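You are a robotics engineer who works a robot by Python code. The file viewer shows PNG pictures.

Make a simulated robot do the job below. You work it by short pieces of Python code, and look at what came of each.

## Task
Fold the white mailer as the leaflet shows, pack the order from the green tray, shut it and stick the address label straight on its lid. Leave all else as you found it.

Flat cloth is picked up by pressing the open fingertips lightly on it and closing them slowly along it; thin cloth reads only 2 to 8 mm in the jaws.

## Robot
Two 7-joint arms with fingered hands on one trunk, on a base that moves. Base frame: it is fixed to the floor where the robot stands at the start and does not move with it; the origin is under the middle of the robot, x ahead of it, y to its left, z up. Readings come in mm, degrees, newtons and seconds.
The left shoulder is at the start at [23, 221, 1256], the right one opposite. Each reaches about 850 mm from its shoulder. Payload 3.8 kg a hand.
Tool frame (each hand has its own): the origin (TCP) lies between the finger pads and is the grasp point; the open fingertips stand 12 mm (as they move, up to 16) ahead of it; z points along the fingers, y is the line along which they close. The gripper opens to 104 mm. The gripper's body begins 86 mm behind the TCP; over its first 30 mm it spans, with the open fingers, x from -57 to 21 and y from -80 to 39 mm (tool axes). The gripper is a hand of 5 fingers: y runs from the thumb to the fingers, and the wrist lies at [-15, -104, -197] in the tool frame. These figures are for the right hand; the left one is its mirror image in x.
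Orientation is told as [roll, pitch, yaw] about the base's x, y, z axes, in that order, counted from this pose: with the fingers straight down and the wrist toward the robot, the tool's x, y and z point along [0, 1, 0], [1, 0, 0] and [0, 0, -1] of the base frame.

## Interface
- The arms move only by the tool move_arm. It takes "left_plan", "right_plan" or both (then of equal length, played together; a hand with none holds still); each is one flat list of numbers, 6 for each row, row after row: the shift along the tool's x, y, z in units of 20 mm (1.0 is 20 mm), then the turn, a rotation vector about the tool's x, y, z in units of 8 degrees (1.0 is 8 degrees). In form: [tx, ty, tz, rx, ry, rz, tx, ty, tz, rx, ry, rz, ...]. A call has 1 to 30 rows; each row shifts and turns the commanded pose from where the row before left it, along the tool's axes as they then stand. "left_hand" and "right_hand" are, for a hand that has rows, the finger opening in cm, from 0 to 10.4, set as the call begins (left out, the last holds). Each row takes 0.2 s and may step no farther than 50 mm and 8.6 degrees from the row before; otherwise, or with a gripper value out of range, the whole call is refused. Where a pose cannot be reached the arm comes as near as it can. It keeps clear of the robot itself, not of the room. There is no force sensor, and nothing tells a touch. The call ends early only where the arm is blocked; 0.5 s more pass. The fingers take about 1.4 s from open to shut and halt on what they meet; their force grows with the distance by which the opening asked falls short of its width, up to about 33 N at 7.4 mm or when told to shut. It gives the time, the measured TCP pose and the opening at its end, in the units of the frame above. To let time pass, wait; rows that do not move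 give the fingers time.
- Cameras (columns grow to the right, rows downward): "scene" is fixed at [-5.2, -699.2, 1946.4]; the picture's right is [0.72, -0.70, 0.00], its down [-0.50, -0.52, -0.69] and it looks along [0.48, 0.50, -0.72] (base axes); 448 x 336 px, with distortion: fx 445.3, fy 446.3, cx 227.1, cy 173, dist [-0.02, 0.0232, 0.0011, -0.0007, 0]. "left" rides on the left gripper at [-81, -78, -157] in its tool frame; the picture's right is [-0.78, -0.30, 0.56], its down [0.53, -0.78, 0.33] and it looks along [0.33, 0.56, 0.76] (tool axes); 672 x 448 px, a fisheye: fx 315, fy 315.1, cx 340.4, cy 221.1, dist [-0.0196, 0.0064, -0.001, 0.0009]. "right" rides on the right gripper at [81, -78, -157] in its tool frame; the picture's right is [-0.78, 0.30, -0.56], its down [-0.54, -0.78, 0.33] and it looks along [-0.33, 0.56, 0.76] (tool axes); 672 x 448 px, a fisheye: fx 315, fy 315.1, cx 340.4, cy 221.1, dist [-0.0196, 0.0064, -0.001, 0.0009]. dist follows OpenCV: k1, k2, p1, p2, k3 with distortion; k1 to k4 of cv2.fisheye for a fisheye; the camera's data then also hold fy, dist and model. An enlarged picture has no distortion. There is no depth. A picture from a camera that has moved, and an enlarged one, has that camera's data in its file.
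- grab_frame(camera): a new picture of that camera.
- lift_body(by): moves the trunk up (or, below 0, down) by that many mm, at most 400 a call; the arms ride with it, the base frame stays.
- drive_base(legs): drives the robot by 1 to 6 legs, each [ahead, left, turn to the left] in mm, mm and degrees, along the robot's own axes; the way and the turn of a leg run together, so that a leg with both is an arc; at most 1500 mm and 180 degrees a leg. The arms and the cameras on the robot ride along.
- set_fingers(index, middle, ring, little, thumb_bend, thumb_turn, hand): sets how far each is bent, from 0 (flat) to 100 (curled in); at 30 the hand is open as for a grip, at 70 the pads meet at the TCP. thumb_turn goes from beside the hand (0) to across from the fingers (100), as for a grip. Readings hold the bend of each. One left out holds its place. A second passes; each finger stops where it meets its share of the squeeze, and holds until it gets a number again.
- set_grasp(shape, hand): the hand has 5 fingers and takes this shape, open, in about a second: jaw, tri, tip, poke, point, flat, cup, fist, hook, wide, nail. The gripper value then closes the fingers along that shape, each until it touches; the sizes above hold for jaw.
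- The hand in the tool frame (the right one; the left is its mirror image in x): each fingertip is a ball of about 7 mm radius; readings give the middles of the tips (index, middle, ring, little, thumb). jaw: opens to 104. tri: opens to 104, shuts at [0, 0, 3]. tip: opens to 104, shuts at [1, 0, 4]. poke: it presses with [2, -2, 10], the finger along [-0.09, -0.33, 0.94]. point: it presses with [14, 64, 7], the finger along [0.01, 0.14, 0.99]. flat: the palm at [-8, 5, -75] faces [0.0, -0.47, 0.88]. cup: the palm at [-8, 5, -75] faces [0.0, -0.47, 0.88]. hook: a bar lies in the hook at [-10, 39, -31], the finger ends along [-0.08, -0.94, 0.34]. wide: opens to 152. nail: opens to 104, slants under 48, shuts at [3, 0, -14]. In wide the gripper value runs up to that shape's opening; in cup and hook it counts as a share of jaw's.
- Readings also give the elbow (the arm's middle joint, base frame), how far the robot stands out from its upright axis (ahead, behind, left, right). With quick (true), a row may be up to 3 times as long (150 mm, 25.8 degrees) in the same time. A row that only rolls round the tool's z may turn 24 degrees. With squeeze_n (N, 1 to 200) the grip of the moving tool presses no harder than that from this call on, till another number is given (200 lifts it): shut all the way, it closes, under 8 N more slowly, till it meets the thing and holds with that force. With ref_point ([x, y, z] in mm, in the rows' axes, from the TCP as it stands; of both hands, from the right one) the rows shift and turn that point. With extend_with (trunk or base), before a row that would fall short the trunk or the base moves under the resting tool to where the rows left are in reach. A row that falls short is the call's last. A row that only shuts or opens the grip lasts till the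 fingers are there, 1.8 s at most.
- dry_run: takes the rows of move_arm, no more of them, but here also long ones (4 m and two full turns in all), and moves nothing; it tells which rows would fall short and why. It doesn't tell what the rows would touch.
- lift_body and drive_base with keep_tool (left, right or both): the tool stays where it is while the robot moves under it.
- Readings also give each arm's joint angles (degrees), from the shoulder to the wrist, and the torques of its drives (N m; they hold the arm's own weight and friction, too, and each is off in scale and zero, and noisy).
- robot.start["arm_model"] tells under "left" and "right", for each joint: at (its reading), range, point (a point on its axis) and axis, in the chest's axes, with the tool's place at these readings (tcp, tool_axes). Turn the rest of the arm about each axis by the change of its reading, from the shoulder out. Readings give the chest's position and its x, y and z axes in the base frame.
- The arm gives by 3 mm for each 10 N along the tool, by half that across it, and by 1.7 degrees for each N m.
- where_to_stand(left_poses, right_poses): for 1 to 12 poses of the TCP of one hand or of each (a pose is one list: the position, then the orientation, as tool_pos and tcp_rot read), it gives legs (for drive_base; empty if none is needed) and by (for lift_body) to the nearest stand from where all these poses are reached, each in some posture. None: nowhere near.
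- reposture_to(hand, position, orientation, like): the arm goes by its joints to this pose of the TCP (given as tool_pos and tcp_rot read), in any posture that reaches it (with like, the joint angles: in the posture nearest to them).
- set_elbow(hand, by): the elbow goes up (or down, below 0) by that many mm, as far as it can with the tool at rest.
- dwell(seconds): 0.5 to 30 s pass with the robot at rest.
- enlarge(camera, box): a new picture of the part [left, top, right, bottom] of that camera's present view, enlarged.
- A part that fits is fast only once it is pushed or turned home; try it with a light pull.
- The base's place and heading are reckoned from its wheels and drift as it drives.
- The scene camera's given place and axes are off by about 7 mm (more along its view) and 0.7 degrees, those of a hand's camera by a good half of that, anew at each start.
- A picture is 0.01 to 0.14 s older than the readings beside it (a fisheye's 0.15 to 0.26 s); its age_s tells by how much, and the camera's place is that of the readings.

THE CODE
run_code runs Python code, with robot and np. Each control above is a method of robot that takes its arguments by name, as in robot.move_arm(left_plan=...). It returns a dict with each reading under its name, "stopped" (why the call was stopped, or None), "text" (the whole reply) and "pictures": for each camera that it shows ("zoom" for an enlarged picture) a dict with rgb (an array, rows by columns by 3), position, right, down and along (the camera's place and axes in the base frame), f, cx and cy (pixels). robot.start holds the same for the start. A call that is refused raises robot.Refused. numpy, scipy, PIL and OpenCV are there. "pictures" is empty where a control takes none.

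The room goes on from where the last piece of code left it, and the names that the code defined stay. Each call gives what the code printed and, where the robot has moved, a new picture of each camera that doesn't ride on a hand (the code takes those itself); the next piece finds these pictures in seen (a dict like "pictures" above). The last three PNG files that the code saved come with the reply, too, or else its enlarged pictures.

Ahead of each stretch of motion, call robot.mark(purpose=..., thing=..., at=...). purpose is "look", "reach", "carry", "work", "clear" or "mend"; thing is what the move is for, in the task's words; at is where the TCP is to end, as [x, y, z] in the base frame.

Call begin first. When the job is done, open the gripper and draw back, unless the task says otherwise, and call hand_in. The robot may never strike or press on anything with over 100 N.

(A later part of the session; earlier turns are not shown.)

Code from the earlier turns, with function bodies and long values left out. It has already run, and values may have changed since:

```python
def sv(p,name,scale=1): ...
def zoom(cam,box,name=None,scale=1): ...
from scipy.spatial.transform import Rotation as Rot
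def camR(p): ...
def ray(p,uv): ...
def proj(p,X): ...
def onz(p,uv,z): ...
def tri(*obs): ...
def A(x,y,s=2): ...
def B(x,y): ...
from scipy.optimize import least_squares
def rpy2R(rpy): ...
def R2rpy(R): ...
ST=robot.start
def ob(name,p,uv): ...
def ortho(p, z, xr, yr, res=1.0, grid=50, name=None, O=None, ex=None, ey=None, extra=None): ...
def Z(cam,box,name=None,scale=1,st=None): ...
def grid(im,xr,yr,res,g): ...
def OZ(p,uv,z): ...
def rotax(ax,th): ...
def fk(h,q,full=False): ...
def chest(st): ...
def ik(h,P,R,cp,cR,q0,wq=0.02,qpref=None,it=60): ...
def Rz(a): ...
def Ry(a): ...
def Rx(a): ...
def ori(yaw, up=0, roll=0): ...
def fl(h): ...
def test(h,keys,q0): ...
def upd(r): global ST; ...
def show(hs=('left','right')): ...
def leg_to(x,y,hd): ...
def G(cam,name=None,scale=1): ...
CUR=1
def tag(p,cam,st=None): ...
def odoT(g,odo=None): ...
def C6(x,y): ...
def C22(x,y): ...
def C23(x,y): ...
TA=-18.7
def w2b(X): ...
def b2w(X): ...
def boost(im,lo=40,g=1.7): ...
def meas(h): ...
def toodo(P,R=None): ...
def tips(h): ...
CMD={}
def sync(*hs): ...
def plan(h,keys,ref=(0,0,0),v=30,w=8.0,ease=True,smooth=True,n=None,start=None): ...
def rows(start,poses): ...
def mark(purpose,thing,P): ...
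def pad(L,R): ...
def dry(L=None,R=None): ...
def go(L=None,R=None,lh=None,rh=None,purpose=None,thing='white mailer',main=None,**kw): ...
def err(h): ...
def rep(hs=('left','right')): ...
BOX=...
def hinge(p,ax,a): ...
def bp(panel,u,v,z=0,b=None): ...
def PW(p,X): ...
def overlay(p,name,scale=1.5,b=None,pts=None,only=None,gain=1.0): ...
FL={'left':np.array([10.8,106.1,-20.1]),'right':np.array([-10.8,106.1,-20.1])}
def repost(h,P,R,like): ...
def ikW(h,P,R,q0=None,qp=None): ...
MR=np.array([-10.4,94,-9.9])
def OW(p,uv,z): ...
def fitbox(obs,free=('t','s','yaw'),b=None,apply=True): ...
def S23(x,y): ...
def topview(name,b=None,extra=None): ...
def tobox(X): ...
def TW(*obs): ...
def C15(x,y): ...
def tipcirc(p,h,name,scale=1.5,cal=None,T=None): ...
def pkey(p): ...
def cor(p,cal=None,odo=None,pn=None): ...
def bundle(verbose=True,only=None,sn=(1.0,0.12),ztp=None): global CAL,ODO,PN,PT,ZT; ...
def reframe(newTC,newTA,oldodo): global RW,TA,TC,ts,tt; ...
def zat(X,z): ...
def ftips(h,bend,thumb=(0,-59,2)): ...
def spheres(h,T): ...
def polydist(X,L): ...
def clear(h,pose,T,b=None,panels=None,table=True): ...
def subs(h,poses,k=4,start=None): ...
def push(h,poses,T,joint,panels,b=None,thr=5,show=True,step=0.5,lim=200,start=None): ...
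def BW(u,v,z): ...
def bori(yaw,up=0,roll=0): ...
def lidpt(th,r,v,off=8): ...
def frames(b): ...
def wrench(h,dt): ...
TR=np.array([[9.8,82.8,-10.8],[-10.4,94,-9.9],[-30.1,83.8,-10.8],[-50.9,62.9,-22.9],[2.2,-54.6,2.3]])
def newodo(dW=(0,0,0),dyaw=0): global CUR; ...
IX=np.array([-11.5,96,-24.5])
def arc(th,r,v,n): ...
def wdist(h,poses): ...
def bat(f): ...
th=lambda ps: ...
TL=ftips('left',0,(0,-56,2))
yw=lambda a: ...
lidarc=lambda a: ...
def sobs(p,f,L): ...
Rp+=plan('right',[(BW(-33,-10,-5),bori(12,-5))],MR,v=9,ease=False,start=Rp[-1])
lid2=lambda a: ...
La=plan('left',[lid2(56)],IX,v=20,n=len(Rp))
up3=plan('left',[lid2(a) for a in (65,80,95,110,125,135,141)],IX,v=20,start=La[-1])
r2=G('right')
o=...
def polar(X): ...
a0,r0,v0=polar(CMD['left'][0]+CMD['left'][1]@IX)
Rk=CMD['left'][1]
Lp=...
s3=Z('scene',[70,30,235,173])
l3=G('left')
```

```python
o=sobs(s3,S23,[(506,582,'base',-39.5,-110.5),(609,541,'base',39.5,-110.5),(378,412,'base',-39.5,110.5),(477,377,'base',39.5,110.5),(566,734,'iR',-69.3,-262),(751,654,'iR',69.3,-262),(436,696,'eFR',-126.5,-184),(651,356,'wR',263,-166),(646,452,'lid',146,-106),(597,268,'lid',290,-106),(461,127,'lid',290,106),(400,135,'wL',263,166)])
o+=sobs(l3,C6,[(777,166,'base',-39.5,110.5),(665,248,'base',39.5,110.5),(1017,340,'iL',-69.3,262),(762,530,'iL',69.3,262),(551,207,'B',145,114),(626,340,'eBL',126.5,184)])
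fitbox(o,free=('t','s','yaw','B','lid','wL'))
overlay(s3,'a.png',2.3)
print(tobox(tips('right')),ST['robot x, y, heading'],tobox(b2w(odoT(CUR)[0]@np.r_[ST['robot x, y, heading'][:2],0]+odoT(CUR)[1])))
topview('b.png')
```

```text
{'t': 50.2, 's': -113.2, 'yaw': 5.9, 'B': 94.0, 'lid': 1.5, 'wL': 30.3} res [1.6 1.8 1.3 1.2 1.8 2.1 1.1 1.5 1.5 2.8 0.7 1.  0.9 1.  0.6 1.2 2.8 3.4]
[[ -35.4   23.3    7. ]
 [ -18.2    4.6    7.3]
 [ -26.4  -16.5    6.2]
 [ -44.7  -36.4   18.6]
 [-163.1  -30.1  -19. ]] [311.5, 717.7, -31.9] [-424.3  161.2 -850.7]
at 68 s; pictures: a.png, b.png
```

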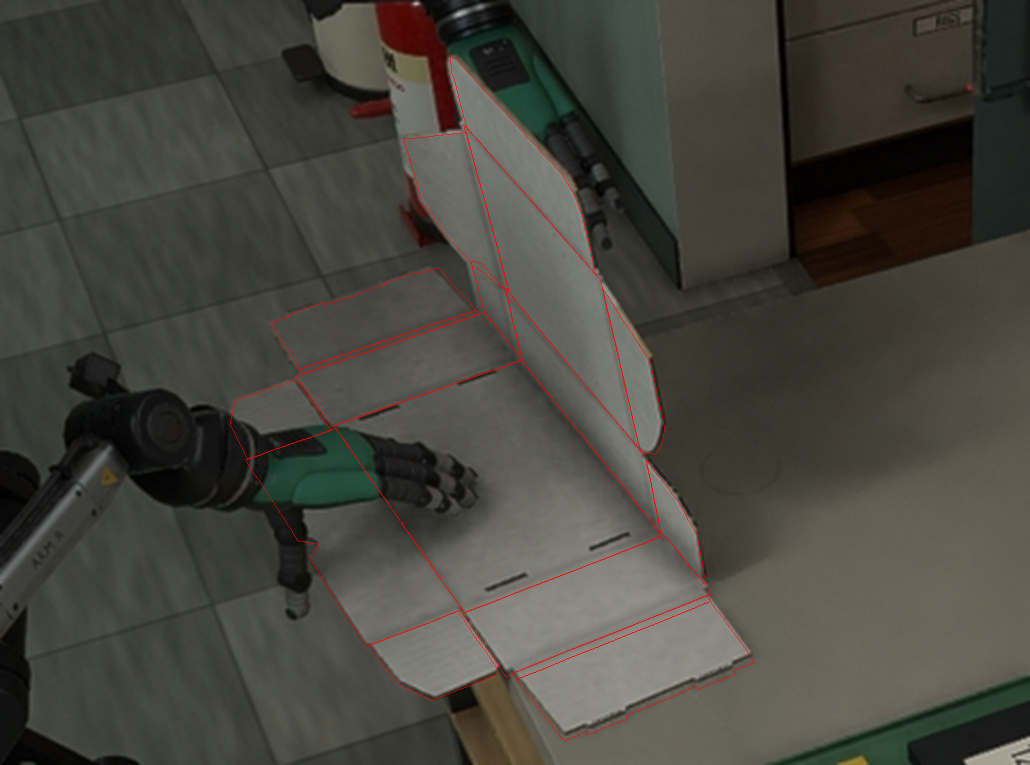

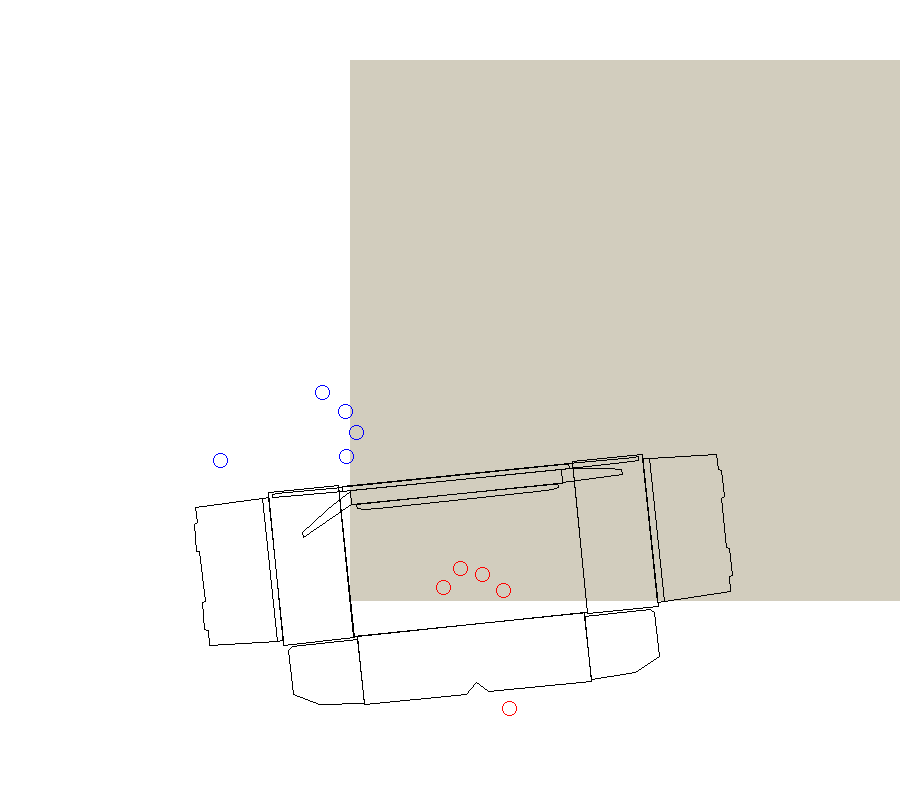

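```python
before={h:meas(h) for h in ('left','right')}
S=toodo(BW(-480,40,0));lg=leg_to(S[0],S[1],TA+BOX['yaw']-5);print(lg)
mark('reach','white mailer',CMD['left'][0])
r=upd(robot.drive_base(legs=[lg],keep_tool='both'));rep();print(ST['robot x, y, heading'])
for h in before: print(h,meas(h)[0]-before[h][0],np.degrees(Rot.from_matrix(meas(h)[1]@before[h][1].T).as_rotvec()))
s4=Z('scene',[70,30,235,173]);overlay(s4,'a.png',2.3)
l4=G('left');overlay(l4,'b.png',1.6)
r2=G('right');overlay(r2,'c.png',1.6)
```

```text
[-29.007703318072718, -130.56783242165886, 14.164115631551358]
t 72.2 stopped None chest [207.9, 615.2, 1259.6]
left W [150.1  90.6  58.2] [  0.2  -2.2 -85.9] err [ -0.1 -10.2  -1.5] [ 0.1 -0.2  0.1] gap 118.2 bend [0.0, 0.0, 0.0, 0.0, 32.0, 100.0]
   q [60.4, 24.7, -39.9, 41.5, 84.7, -83.8, -85.0] tq [18.03, 2.57, 4.11, 3.63, 0.72, 0.23, -0.01]
   tipsW [[144.3, -4.3, 87.3], [169.3, -13.6, 81.0], [190.3, -3.4, 86.2], [208.6, 20.1, 98.5], [140.3, 121.8, 52.1]]
right W [ -59.4 -129.1  -14.6] [-0.5 -7.5 15.7] err [ 3.2 -3.8  8.5] [ 0.2 -2.5 -0. ] gap 129.4 bend [13.0, 7.0, 11.0, 21.0, 33.0, 100.0]
   q [7.7, 25.0, -51.2, 117.7, -10.5, -67.5, 44.8] tq [2.31, 2.36, -1.27, 0.94, 1.06, -1.61, 0.08]
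   tipsW [[15.3, -94.1, 9.1], [33.6, -114.5, 8.7], [28.0, -136.8, 8.1], [10.6, -158.2, 17.6], [-108.1, -164.5, -19.1]]
[227.2, 608.7, -18.0]
left [ 1.3 -7.7 -1.6] [-0.1 -0.   0.1]
right [ 0.8 -4.6 -0.7] [-0.3  0.4  0.2]
at 72 s; pictures: scene, a.png, b.png, c.png
```

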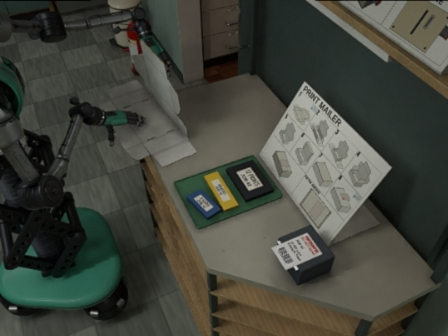

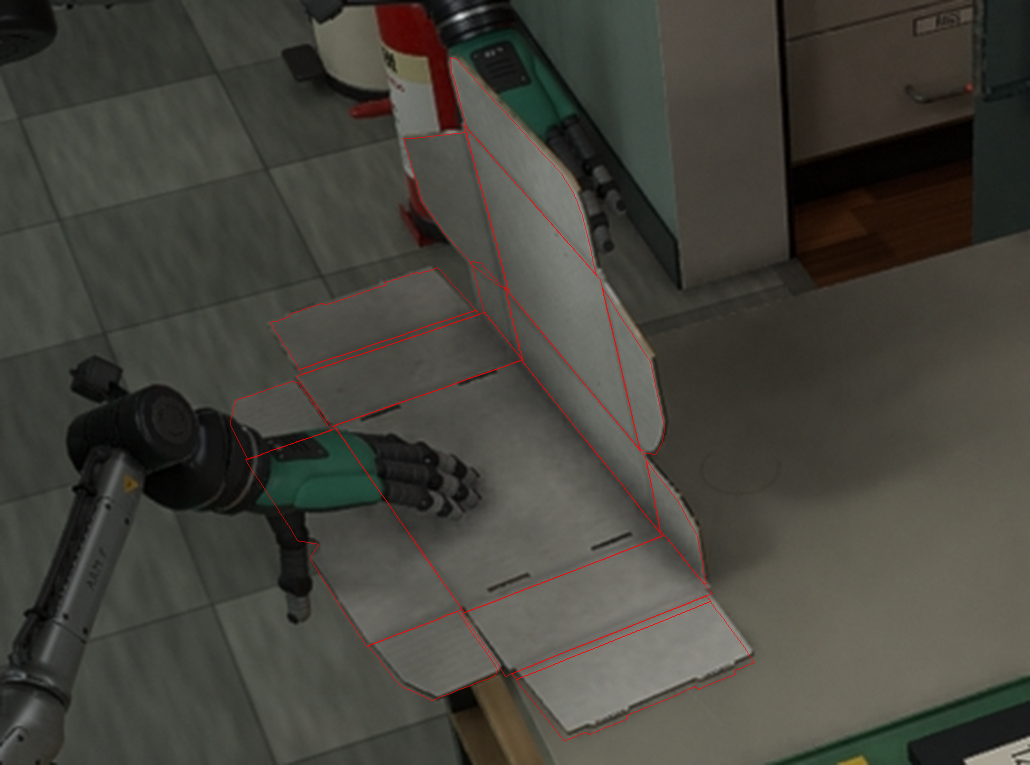

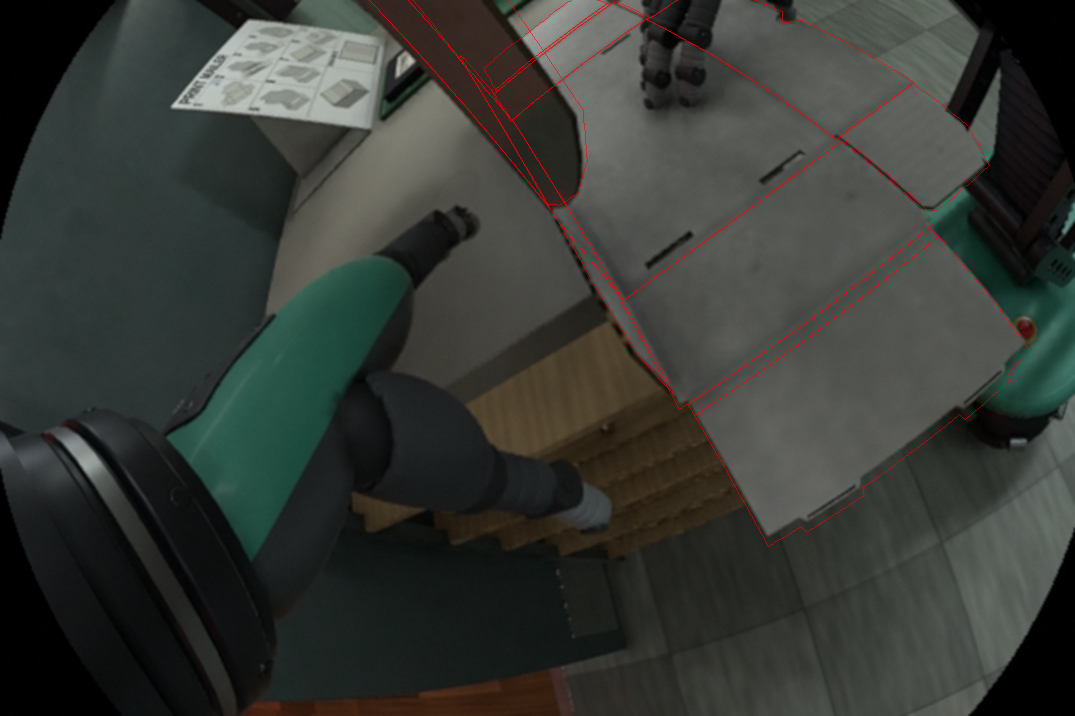

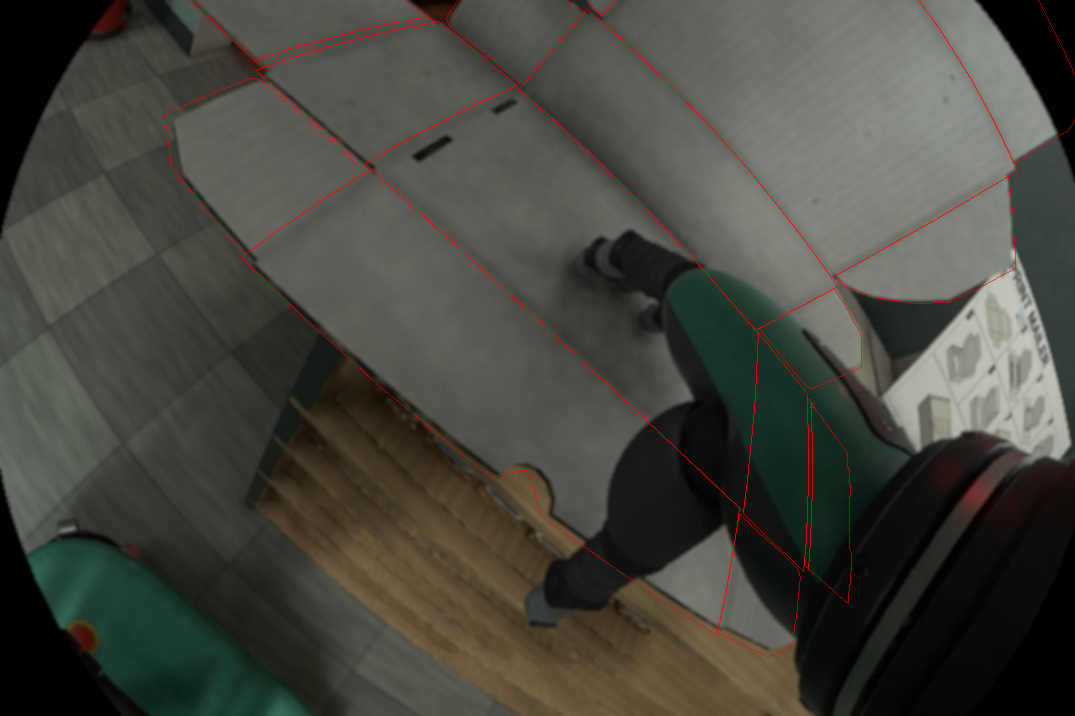

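```python
def fitodo(obs,free=('t','s','yaw')):
    b=dict(BOX)
    def res(x):
        bb=dict(b);bb.update(zip(free,x[2:]));F=frames(bb)
        return np.concatenate([(PW(p,(F[k]@[u,v,0,1])[:3]-(0 if p['cam']=='scene' else np.r_[x[:2],0]))[0]-np.array(uv))/max(1,cor(p)['f']/600) for p,uv,k,u,v in obs])
    s=least_squares(res,[0,0]+[b[k] for k in free]);BOX.update(zip(free,map(float,s.x[2:])))
    print('odo',s.x[:2],{k:round(BOX[k],1) for k in free},'res',np.abs(s.fun).reshape(-1,2).max(1))
    old=CUR;newodo(np.r_[s.x[:2],0])
    for p,*_ in obs:
        if p.get('odo')==old and p['cam']!='scene': p['odo']=CUR
    for h in CMD: CMD[h]=(CMD[h][0]+np.r_[s.x[:2],0],CMD[h][1])
o=sobs(s4,S23,[(509,582,'base',-39.5,-110.5),(612,541,'base',39.5,-110.5),(380,413,'base',-39.5,110.5),(478,378,'base',39.5,110.5),(568,733,'iR',-69.3,-262),(753,654,'iR',69.3,-262),(438,697,'eFR',-126.5,-184),(654,355,'wR',263,-166),(648,452,'lid',146,-106),(599,268,'lid',290,-106),(463,127,'lid',290,106),(403,135,'wL',263,166)])
o+=sobs(l4,C6,[(782,167,'base',-39.5,110.5),(669,250,'base',39.5,110.5),(1024,341,'iL',-69.3,262),(768,535,'iL',69.3,262),(555,207,'B',145,114)])
o+=sobs(r2,C6,[(432,148,'base',-39.5,110.5),(504,106,'base',39.5,110.5),(836,276,'lid',146,-106),(1016,165,'lid',290,-106),(174,121,'eFL',-126.5,184)])
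fitodo(o,('t','s','yaw','B','lid','wL'));sync()
best=[]
for u in (14,20,26):
  for yaw in (76,82,88):
    for roll in (0,8,14):
        R_=bori(yaw,11,-roll);ps=(BW(u,-30,8)-R_@MR,R_)
        c1=min(min(v[0] for v in clear('right',ps,TR,dict(BOX,F=a),['F','eFR'],False).values()) for a in (100,120,130,140))
        c2=clear('right',ps,TR,BOX,['B','lid','wR','eBR','tuck'],False);c2=min(v[0] for v in c2.values())
        best.append((min(c1,c2),u,yaw,roll,c1,c2,wdist('right',[ps])[0],np.round((ps[0]+TR@R_.T)[:,2]).tolist()))
for b_ in sorted(best,reverse=True)[:8]: print(b_)
```

```text
odo [-2.6  7.4] {'t': 50.4, 's': -109.2, 'yaw': 6.7, 'B': 96.0, 'lid': -3.0, 'wL': 30.4} res [0.5 0.5 0.  0.  0.7 1.  0.5 0.2 2.9 1.6 1.9 0.3 1.5 1.2 1.3 2.5 3.5 2.  1.4 1.8 3.3 1.5]
(6.5, 20, 88, 8, 6.5, 7.2, np.int64(510), [8.0, 8.0, 14.0, 32.0, 22.0])
(6.3, 14, 88, 0, 6.3, 7.6, np.int64(533), [11.0, 8.0, 11.0, 27.0, 24.0])
(5.7, 20, 82, 0, 5.7, 8.0, np.int64(523), [11.0, 8.0, 11.0, 27.0, 24.0])
(4.4, 26, 82, 8, 5.6, 4.4, np.int64(500), [8.0, 8.0, 14.0, 32.0, 22.0])
(3.5, 26, 88, 14, 7.6, 3.5, np.int64(495), [6.0, 8.0, 16.0, 36.0, 21.0])
(2.1, 26, 82, 0, 11.0, 2.1, np.int64(528), [11.0, 8.0, 11.0, 27.0, 24.0])
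(1.6, 20, 88, 14, 1.6, 9.5, np.int64(490), [6.0, 8.0, 16.0, 36.0, 21.0])
(1.6, 20, 88, 0, 12.3, 1.6, np.int64(538), [11.0, 8.0, 11.0, 27.0, 24.0])
at 72 s; pictures: none, as the robot has not moved
```

```python
BOX.update(B=94.5,lid=0)
p0=CMD['right'][0]+CMD['right'][1]@MR
RH=bori(86,14,-5)
Rp=plan('right',[(zat(p0,30),bori(12,0)),(BW(-10,-10,46),bori(35,8)),(BW(12,-28,36),bori(74,13,-4)),(BW(19,-32,24),RH)],MR,v=24,w=8.4)
Rp+=plan('right',[(BW(19,-32,-7),RH)],MR,v=10,ease=False,start=Rp[-1])
push('right',Rp,TR,None,None,thr=8)
MF=FL['left']
def farc(th,r,v,n):
    a=np.radians(th);return BW(-75-r*np.cos(a)+n*np.sin(a),v,1.5+r*np.sin(a)+n*np.cos(a))
La=plan('left',[(BW(118,195,85),bori(-88,0)),(BW(0,215,85),bori(-72,0)),(BW(-140,130,45),bori(-50,-4)),(BW(-172,62,-8),bori(-36,-10)),(BW(-158,42,-27),bori(-32,-12)),(BW(-128,26,-26),bori(-30,-12))],MF,v=42)
push('left',La,TL,None,None,thr=8)
fw=lambda a:(farc(a,51,24,np.interp(a,[0,40],[-15,-9])),bori(np.interp(a,[0,90],[-30,-24]),np.interp(a,[0,40,90,140],[-12,-4,12,22])))
Lf=plan('left',[fw(a) for a in (0,20,40,60,80,100,120,138)],MF,v=13,start=La[-1])
push('left',Lf,TL,'F',['F','eFL'],thr=6,start=La[-1])
print(wdist('left',La+Lf),len(Rp),len(La))
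dry(La,Rp)
def dry2(h,pre,poses):
    # check 'poses' exactly, with the way there thinned out
    pre=pre[2::3]+[pre[-1]];k=max(1,int(np.ceil(len(poses)/(30-len(pre)))));ps=pre+poses[k-1::k]
    r=robot.dry_run(**{h+'_plan':rows(CMD[h],ps[:30])});print(len(pre),r['text'].split('\n')[0])
dry2('left',La,Lf)
```

```text
0  {}
1  {}
2  {}
3  {}
4  {}
5  {}
6  {}
7  {}
8  {}
9  {}
10  {'B': (7.7, 'little', [122, -62, 16])}
11  {'base': (6.4, 'middle', [19, -32, 14])}
12  {'base': (-1.3, 'middle', [19, -32, 7]), 'table': (1.2, 'middle')}
13  {'base': (-7.3, 'index', [-2, -41, 1]), 'table': (-6.5, 'middle')}
14  {'base': (-7.0, 'ring', [37, -45, 1]), 'oR': (5.9, 'thumb', [-6, -178, 14]), 'table': (-7.6, 'index')}
0  {}
1  {}
2  {}
3  {}
4  {}
5  {}
6  {}
7  {}
8  {}
9  {}
10  {}
11  {}
12  {}
13  {}
14  {}
15  {'F': (6.7, 'little', [-151, 87, -14])}
0 0 {'F': (0.2, 'ring', [-146, 59, -9])}
1 11.5 {'F': (0.4, 'little', [-146, 83, -9])}
2 22.0 {'F': (0.3, 'little', [-145, 81, -9])}
3 33.0 {'F': (0.0, 'little', [-143, 80, -8])}
4 47.5 {'F': (0.3, 'ring', [-126, 47, -8])}
5 61.5 {'F': (-0.0, 'ring', [-127, 47, -8])}
6 75.5 {'F': (0.2, 'ring', [-129, 47, -8])}
7 89.0 {'F': (0.3, 'ring', [-130, 46, -8])}
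8 102.0 {'F': (0.1, 'ring', [-131, 46, -8])}
9 115.0 {'F': (0.1, 'ring', [-132, 46, -8])}
10 129.5 {'F': (0.2, 'middle', [-126, 24, -8])}
11 137.5 {'F': (0.3, 'middle', [-126, 24, -8])}
[604 604 597 550 502 455 407 361 321 287 264 258 271 300 333 342 336 322 306 293 283 279 284 295 311 328 347 358] 15 16
dry 16 rows: every row is in reach
left fingertips at the last pose, as now bent (base frame): [[547.0, 505.0, 828.0], [570.0, 514.0, 824.0], [578.0, 537.0, 827.0], [575.0, 568.0, 836.0], [461.0, 588.0, 772.0]]
right fingertips at the last pose, as now bent (base frame): [[678.0, 424.0, 846.0], [704.0, 429.0, 843.0], [720.0, 413.0, 848.0], [730.0, 393.0, 866.0], [670.0, 282.0, 871.0]]
6 every row is in reach
at 72 s; pictures: scene
```

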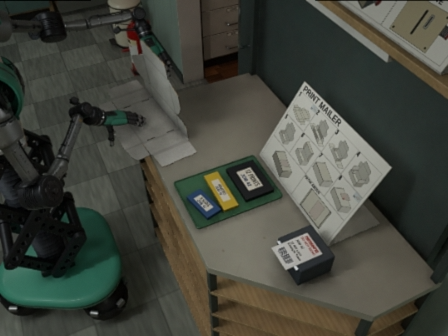

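```python
go(La,Rp,purpose='reach');rep()
s3=Z('scene',[70,50,235,193]);overlay(s3,'a.png',2.3)
l3=G('left');overlay(l3,'b.png',1.6)
r2=G('right');overlay(r2,'c.png',1.6)
```

```text
t 77.1 stopped None chest [208.7, 615.5, 1258.9]
left W [-175.4  -68.3  -67.8] [ -0.3 -12.4 -23.4] err [ 0.1  0.4 -0.1] [-0.4 -0.3 -0.1] gap 117.9 bend [0.0, 0.0, 0.0, 0.0, 32.0, 100.0]
   q [-40.5, 7.8, -22.0, 125.0, -7.5, -33.2, -2.3] tq [-1.77, -1.06, -1.41, 6.68, -0.07, 1.2, -0.01]
   tipsW [[-99.2, -114.6, -24.4], [-79.3, -97.0, -26.8], [-78.6, -73.6, -23.8], [-93.3, -45.4, -15.4], [-206.2, -63.2, -79.4]]
right W [  67.7 -229.2   13.3] [-5.7 10.4 91.5] err [1.8 3.5 8.1] [ 3.6 -0.4  0.2] gap 127.5 bend [15.0, 8.0, 13.0, 21.0, 33.0, 100.0]
   q [43.2, 28.3, -45.0, 80.2, 66.5, -77.4, -62.4] tq [6.69, 2.42, -2.02, 0.39, -1.53, -0.63, 0.01]
   tipsW [[50.7, -148.2, 9.6], [74.4, -133.9, 6.8], [94.1, -143.9, 12.5], [110.5, -160.8, 29.7], [89.7, -283.5, 28.2]]
at 77 s; pictures: scene, a.png, b.png, c.png
```

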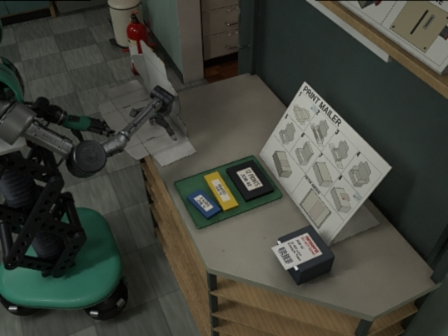

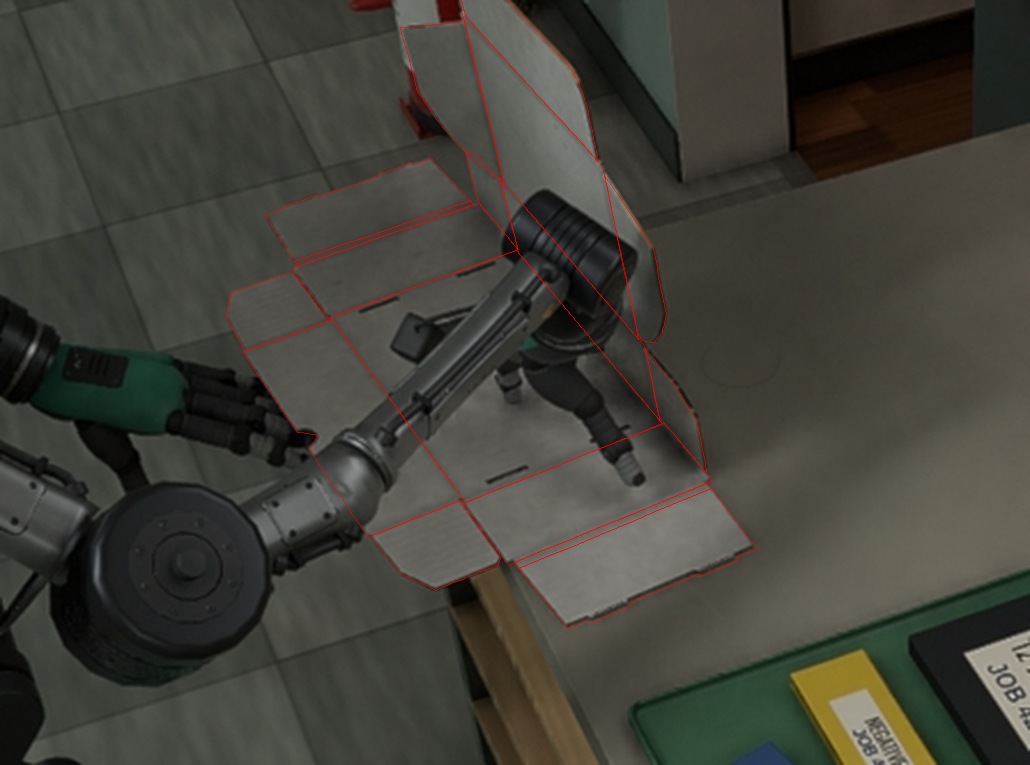

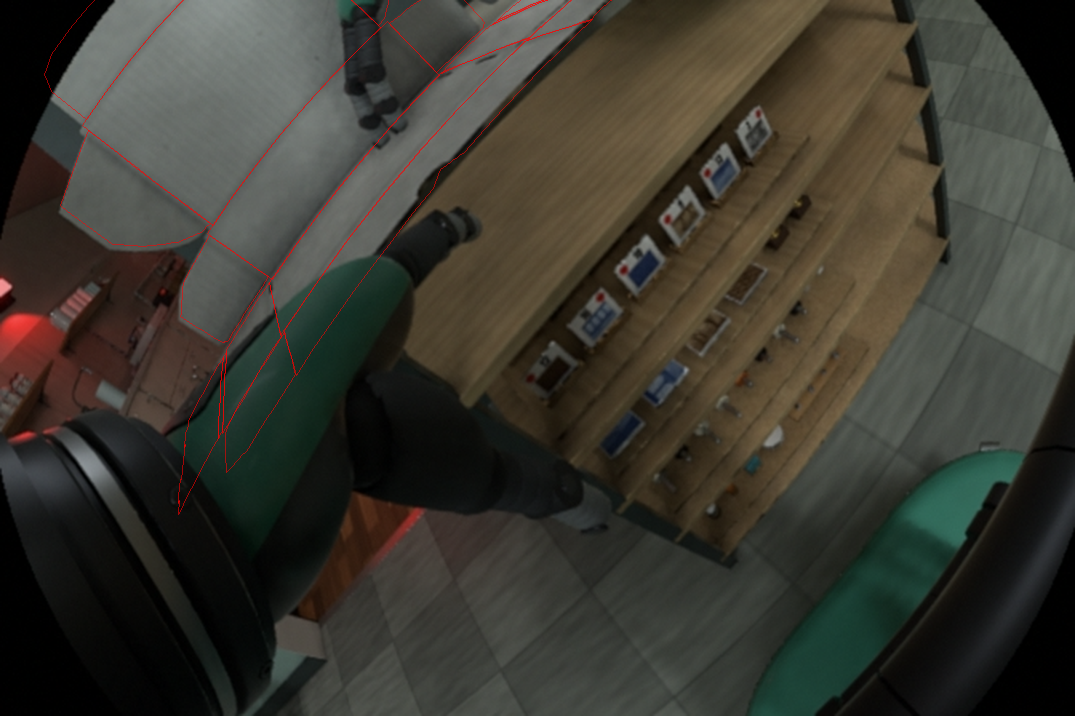

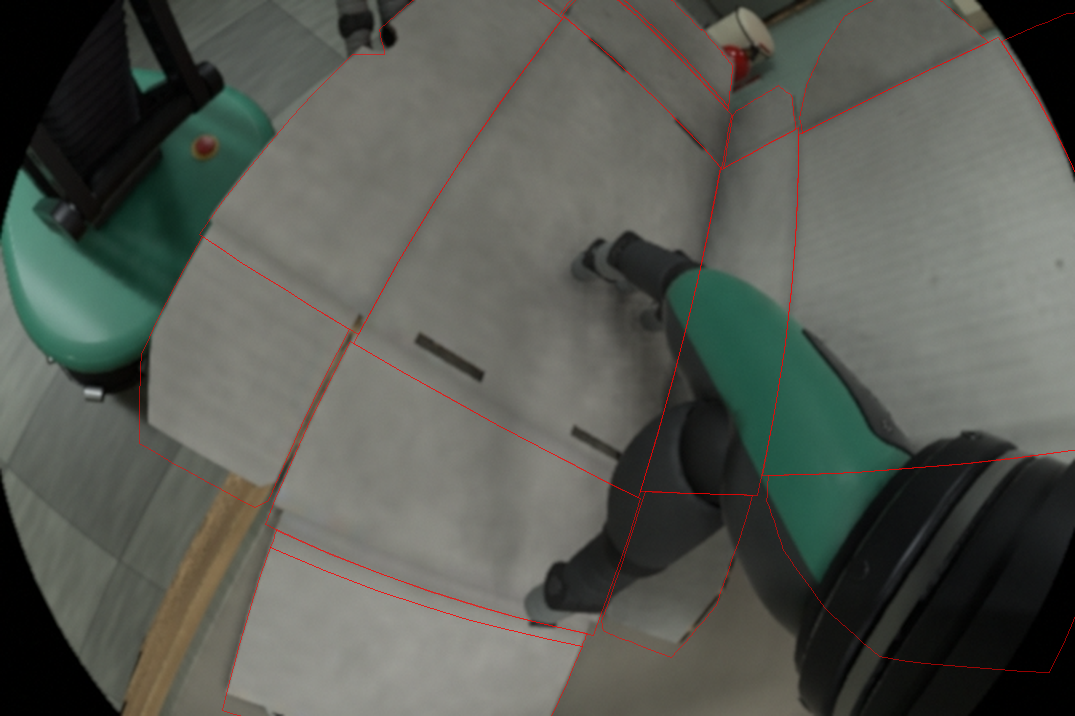

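```python
go(L=Lf,purpose='work');rep()
BOX['F']=135
s3=Z('scene',[70,50,235,193]);overlay(s3,'a.png',2.3)
l3=G('left');overlay(l3,'b.png',1.6)
r2=G('right');overlay(r2,'c.png',1.6)
```

```text
t 80.0 stopped None chest [208.9, 615.5, 1258.7]
left W [-103.8  -69.1   65.5] [ -0.4  21.6 -17.7] err [-4.1  0.   2.8] [-0.4  0.1 -0.2] gap 117.9 bend [0.0, 0.0, 2.0, 0.0, 32.0, 100.0]
   q [13.9, 11.5, -34.7, 122.3, 12.4, -109.5, 22.9] tq [9.93, -1.5, 3.45, 3.93, -1.32, 1.37, 0.14]
   tipsW [[-12.7, -110.4, 53.7], [-0.4, -90.8, 44.8], [-0.7, -67.7, 50.1], [-7.2, -43.4, 72.3], [-136.2, -66.6, 72.8]]
right W [  68.8 -230.    12.8] [-5.7 10.8 90.4] err [2.9 2.7 7.6] [ 3.2 -0.5 -0.9] gap 128.4 bend [14.0, 6.0, 13.0, 21.0, 33.0, 100.0]
   q [43.3, 28.2, -45.2, 80.2, 65.7, -77.1, -61.1] tq [5.84, 2.88, -2.48, 1.73, -0.78, -1.78, -0.26]
   tipsW [[54.3, -147.6, 9.4], [76.4, -131.8, 6.4], [96.8, -145.2, 11.4], [112.9, -162.3, 28.7], [89.8, -284.6, 28.1]]
at 80 s; pictures: scene, a.png, b.png, c.png
```

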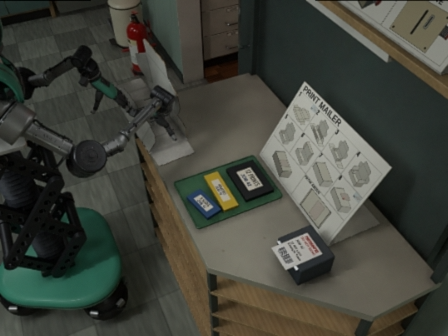

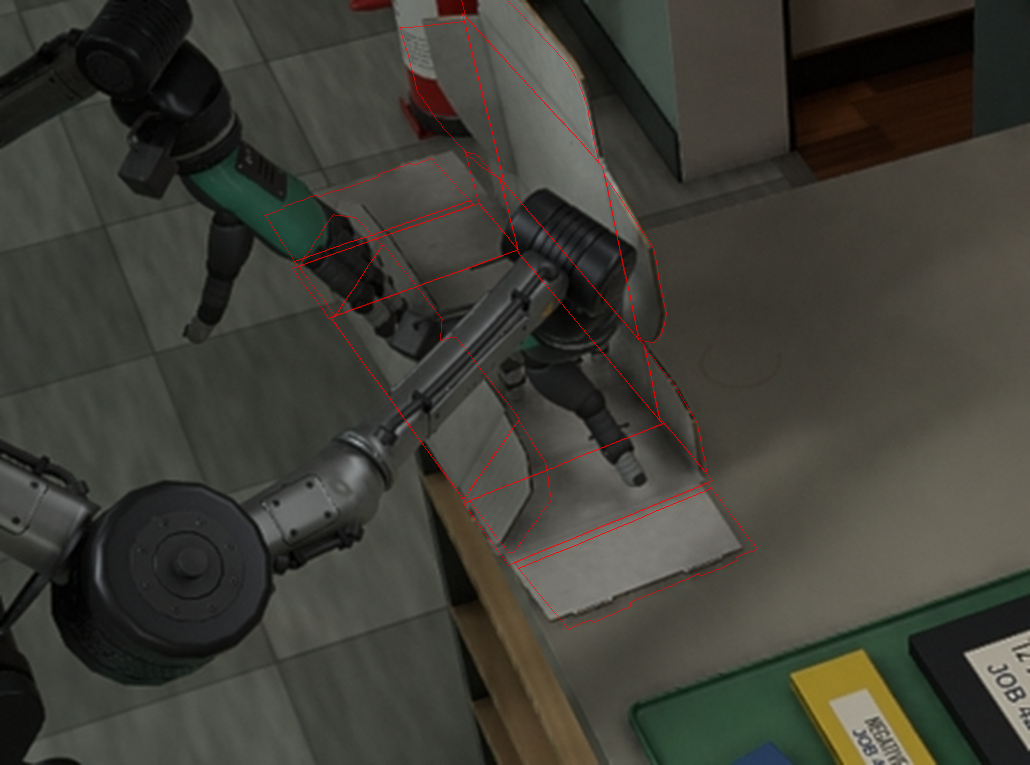

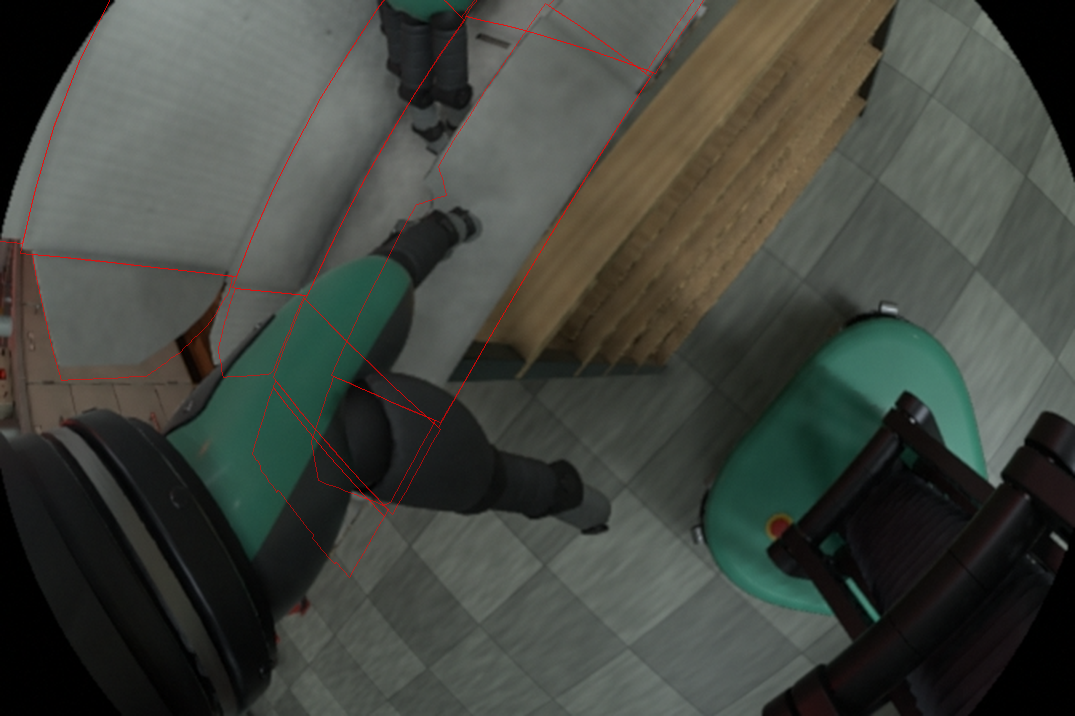

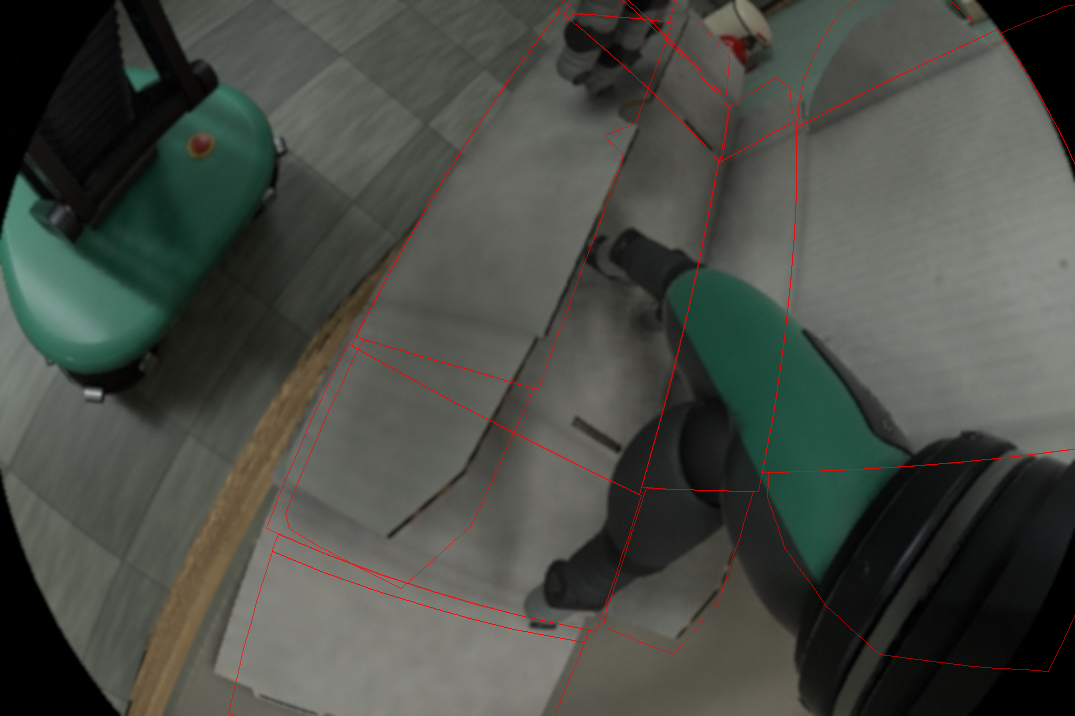

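```python
o=sobs(s3,S23,[(554,620,'iR',-69.3,-262),(742,549,'iR',69.3,-262),(531,491,'eFR',-126.5,-184),(527,463,'eFR',-139.5,-159),(503,544,'eFR',-82,-184),(453,151,'iL',69.3,262),(424,19,'wL',263,166),(360,203,'eFL',-139.5,159)])
o+=sobs(l3,C6,[(492,40,'base',39.5,-110.5),(229,272,'lid',146,106),(26,247,'lid',290,106),(59,366,'wL',263,166)])
o+=sobs(r2,C6,[(545,336,'F',-144,-114),(464,472,'eFR',-139.5,-159),(388,537,'eFR',-126.5,-184),(216,670,'iR',-69.3,-262),(808,132,'lid',146,106),(676,638,'eBR',82,-184)])
fitbox(o,free=('t','s','yaw','F','B'))
overlay(r2,'c.png',1.6);overlay(s3,'a.png',2.3)
print(tobox(tips('left')),tobox(tips('right')))
```

```text
{'t': 62.1, 's': -98.4, 'yaw': 3.4, 'F': 116.3, 'B': 94.9} res [ 0.6  2.   1.8  4.5  1.4  2.   1.   2.4  4.7  3.9  4.4  1.9  4.9  1.3  4.4  9.5  6.6 39.8]
[[ -75.4   -7.6   53.7]
 [ -62.    11.3   44.8]
 [ -60.9   34.4   50.1]
 [ -65.9   59.1   72.3]
 [-196.1   43.4   72.8]] [[ -10.7  -48.6    9.4]
 [  12.3  -34.2    6.4]
 [  31.9  -48.7   11.4]
 [  46.9  -66.7   28.7]
 [  16.6 -187.4   28.1]]
at 80 s; pictures: c.png, a.png
```

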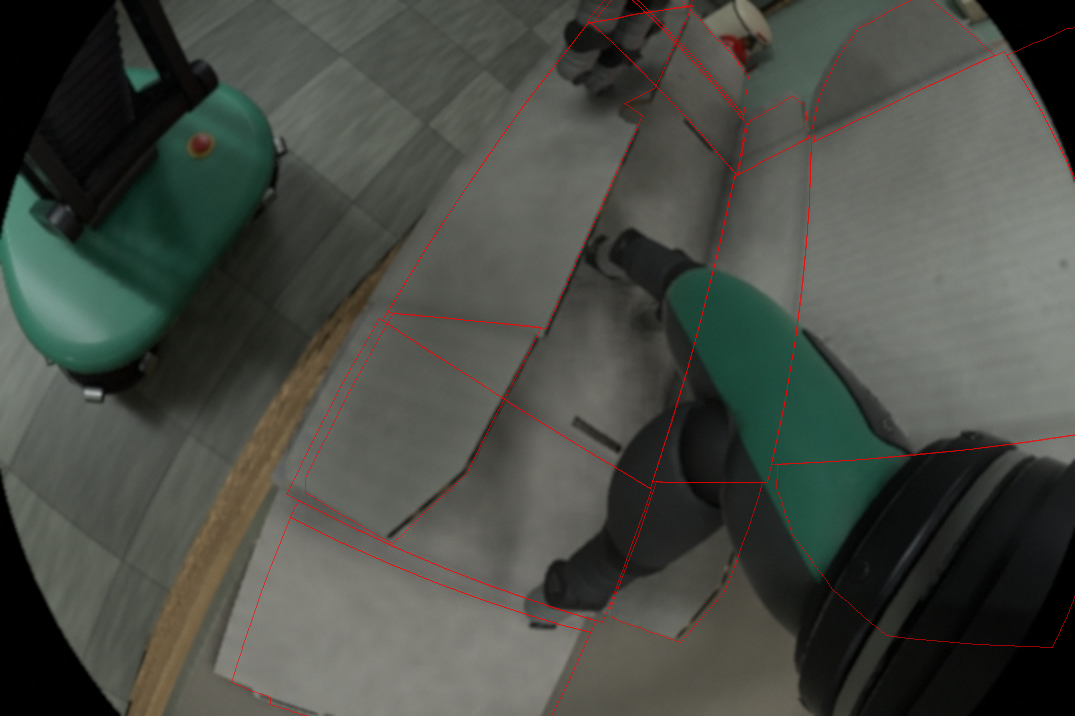

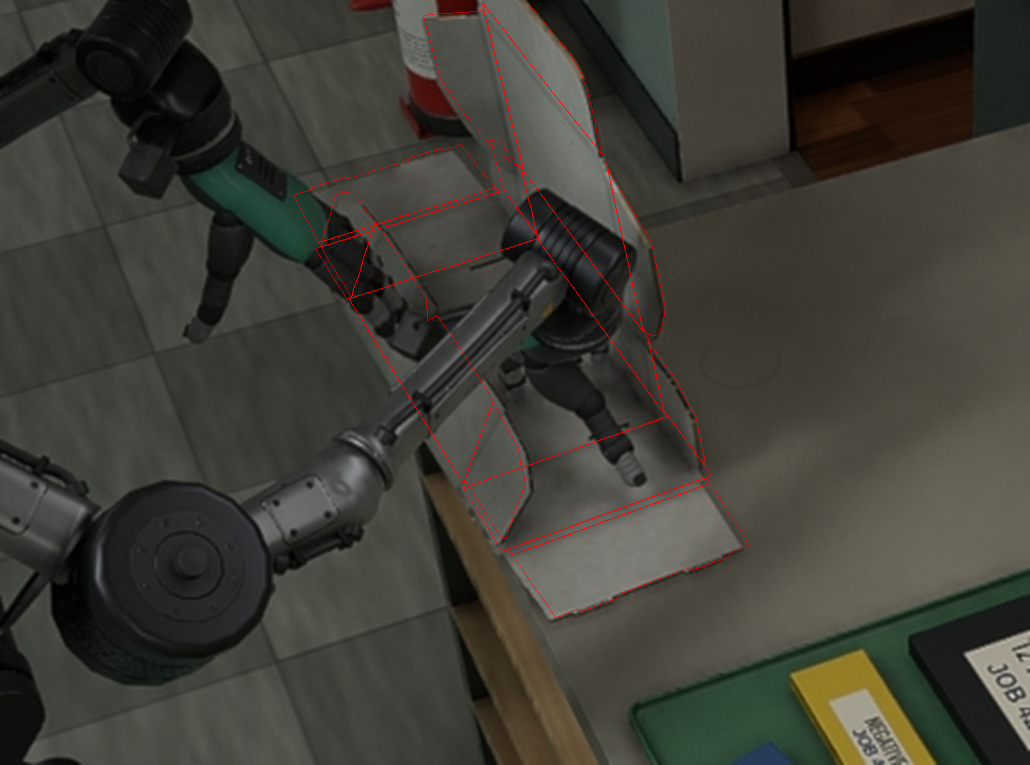

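```python
def fitbox(obs,free=('t','s','yaw'),b=None,apply=True):
    b=dict(b or BOX)
    def res(x):
        bb=dict(b);bb.update(zip(free,x));F=frames(bb)
        return np.concatenate([(PW(p,(F[k]@[u,v,0,1])[:3])[0]-np.array(uv))/max(1,cor(p)['f']/600) for p,uv,k,u,v in obs])
    s=least_squares(res,[b[k] for k in free],loss='soft_l1',f_scale=2);b.update(zip(free,map(float,s.x)))
    print({k:round(b[k],1) for k in free},'res',np.abs(s.fun).reshape(-1,2).max(1))
    if apply: BOX.update(b)
    return b
o[-1]=(r2,C6(676,638),'eBR',126.5,-184)
o+=sobs(r2,C6,[(575,420,'base',24.5,-110.5),(686,121,'base',24.5,110.5),(273,482,'oR',-76.5,-188)])
fitbox(o,free=('t','s','yaw','F','B','z','pitch','roll'),apply=False)
fitbox(o,free=('t','s','yaw','F','B'))
overlay(r2,'c.png',1.6);overlay(l3,'a.png',1.6)
print(tobox(tips('left')),tobox(tips('right')))
print({k:v for k,v in clear('left',meas('left'),TL).items() if v[0]<15})
```

```text
{'t': 56.3, 's': -97.8, 'yaw': 3.3, 'F': 125.6, 'B': 92.0, 'z': -1.6, 'pitch': -0.1, 'roll': -0.2} res [1.8 0.2 0.8 3.  1.2 0.4 1.4 0.5 2.4 1.9 2.7 1.9 2.2 0.4 1.6 0.8 5.2 1.5 2.  2.4 0.4]
{'t': 55.5, 's': -98.0, 'yaw': 3.3, 'F': 125.7, 'B': 92.4} res [2.1 0.5 1.1 3.4 1.6 1.1 1.9 1.2 1.6 3.3 5.1 4.  0.8 1.  1.4 1.8 3.7 0.6 1.6 0.9 1.6]
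[[ -68.8   -8.5   53.7]
 [ -55.4   10.4   44.8]
 [ -54.3   33.5   50.1]
 [ -59.4   58.2   72.3]
 [-189.5   42.4   72.8]] [[  -4.1  -49.5    9.4]
 [  18.9  -35.     6.4]
 [  38.6  -49.5   11.4]
 [  53.6  -67.6   28.7]
 [  23.4 -188.3   28.1]]
{'F': (0.5, 'middle', [-122, 10, -9])}
at 80 s; pictures: c.png, a.png
```

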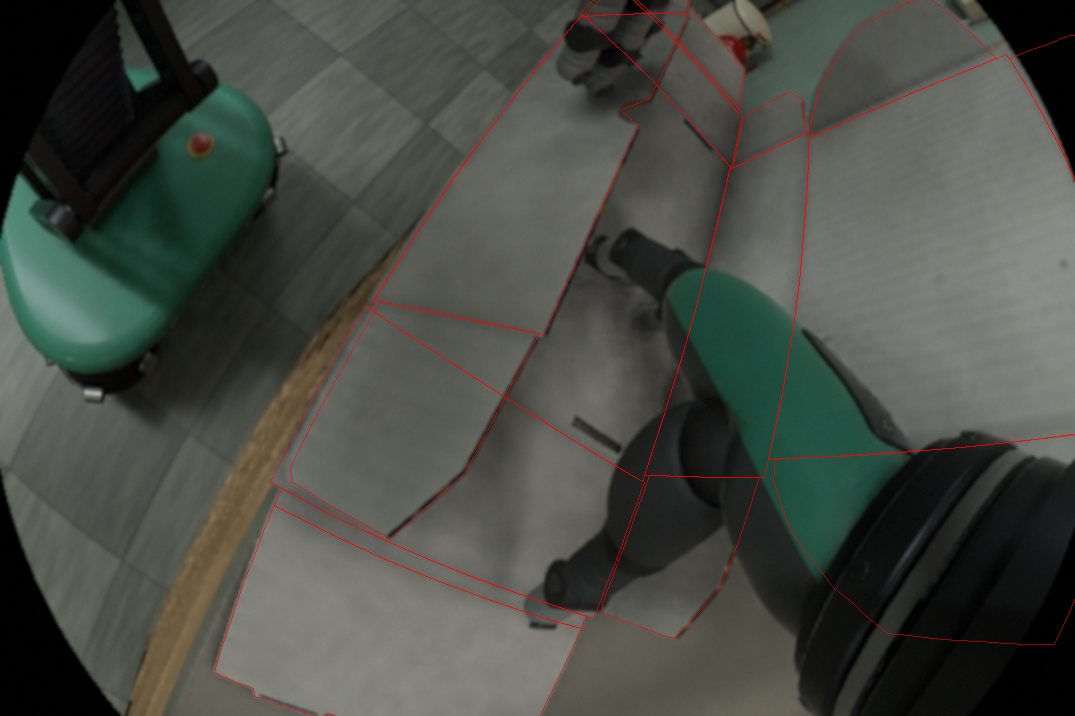

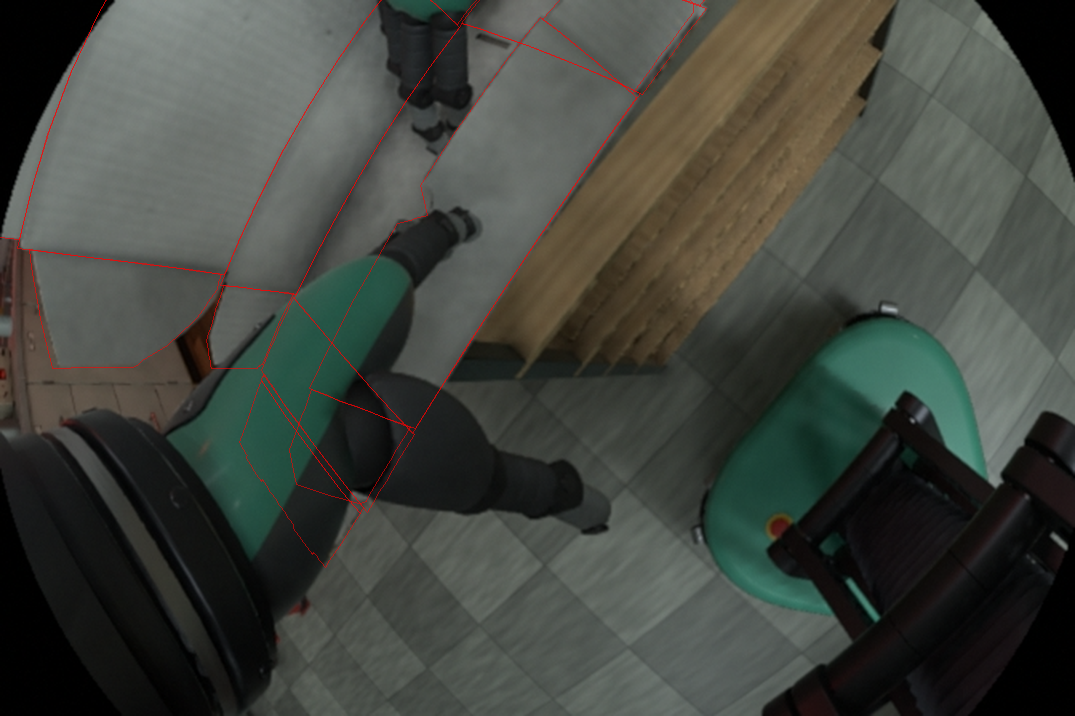

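```python
p0=CMD['left'][0]+CMD['left'][1]@MF;d=Rz(BOX['yaw'])@np.array([0.70,0,-0.715])
Rk=bori(-20.6,20)
Lp=plan('left',[(p0+d*10.3,Rk)],MF,v=5.2,ease=False);Lp+=[Lp[-1]]*2
Lp+=plan('left',[(farc(120,48,12,-9),bori(-22,18)),(farc(98,48,14,-10),bori(-24,14)),(farc(72,48,30,-12),bori(-28,14))],MF,v=18,start=Lp[-1])
print(wdist('left',Lp));dry(Lp)
go(L=Lp,purpose='work');rep()
BOX['F']=90
s3=Z('scene',[70,50,235,193]);overlay(s3,'a.png',2.3)
l3=G('left');overlay(l3,'b.png',1.6)
r2=G('right');overlay(r2,'c.png',1.6)
```

```text
[359 361 361 361 350 328 306 293 287]
dry 9 rows: every row is in reach
left fingertips at the last pose, as now bent (base frame): [[587.0, 516.0, 902.0], [608.0, 527.0, 894.0], [617.0, 549.0, 899.0], [619.0, 575.0, 918.0], [494.0, 611.0, 904.0]]
t 82.4 stopped None chest [209.0, 614.8, 1259.1]
left W [-150.1  -38.3   48.9] [  0.   13.8 -24.9] err [-0.2  0.4 -0.7] [-0.1 -0.2 -0.2] gap 117.9 bend [0.0, 0.0, 0.0, 0.0, 32.0, 100.0]
   q [1.7, 27.3, -34.9, 136.7, 15.0, -95.8, 22.0] tq [5.71, -0.16, 2.39, 5.28, -0.3, 0.73, 0.0]
   tipsW [[-64.4, -91.2, 50.6], [-46.9, -72.9, 42.6], [-45.1, -51.4, 48.5], [-52.6, -24.5, 67.5], [-182.6, -31.5, 51.8]]
right W [  67.8 -229.4   12.5] [-5.7 10.5 91. ] err [1.9 3.3 7.3] [ 3.5 -0.5 -0.3] gap 127.6 bend [15.0, 7.0, 13.0, 21.0, 33.0, 100.0]
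   q [43.2, 28.1, -45.2, 80.1, 66.1, -77.0, -61.8] tq [7.39, 4.03, -2.11, 0.35, -1.6, -1.75, -0.17]
   tipsW [[51.7, -147.7, 7.6], [75.4, -132.8, 6.8], [94.9, -144.3, 11.5], [111.1, -161.3, 28.8], [89.3, -283.8, 27.5]]
at 82 s; pictures: scene, a.png, b.png, c.png
```

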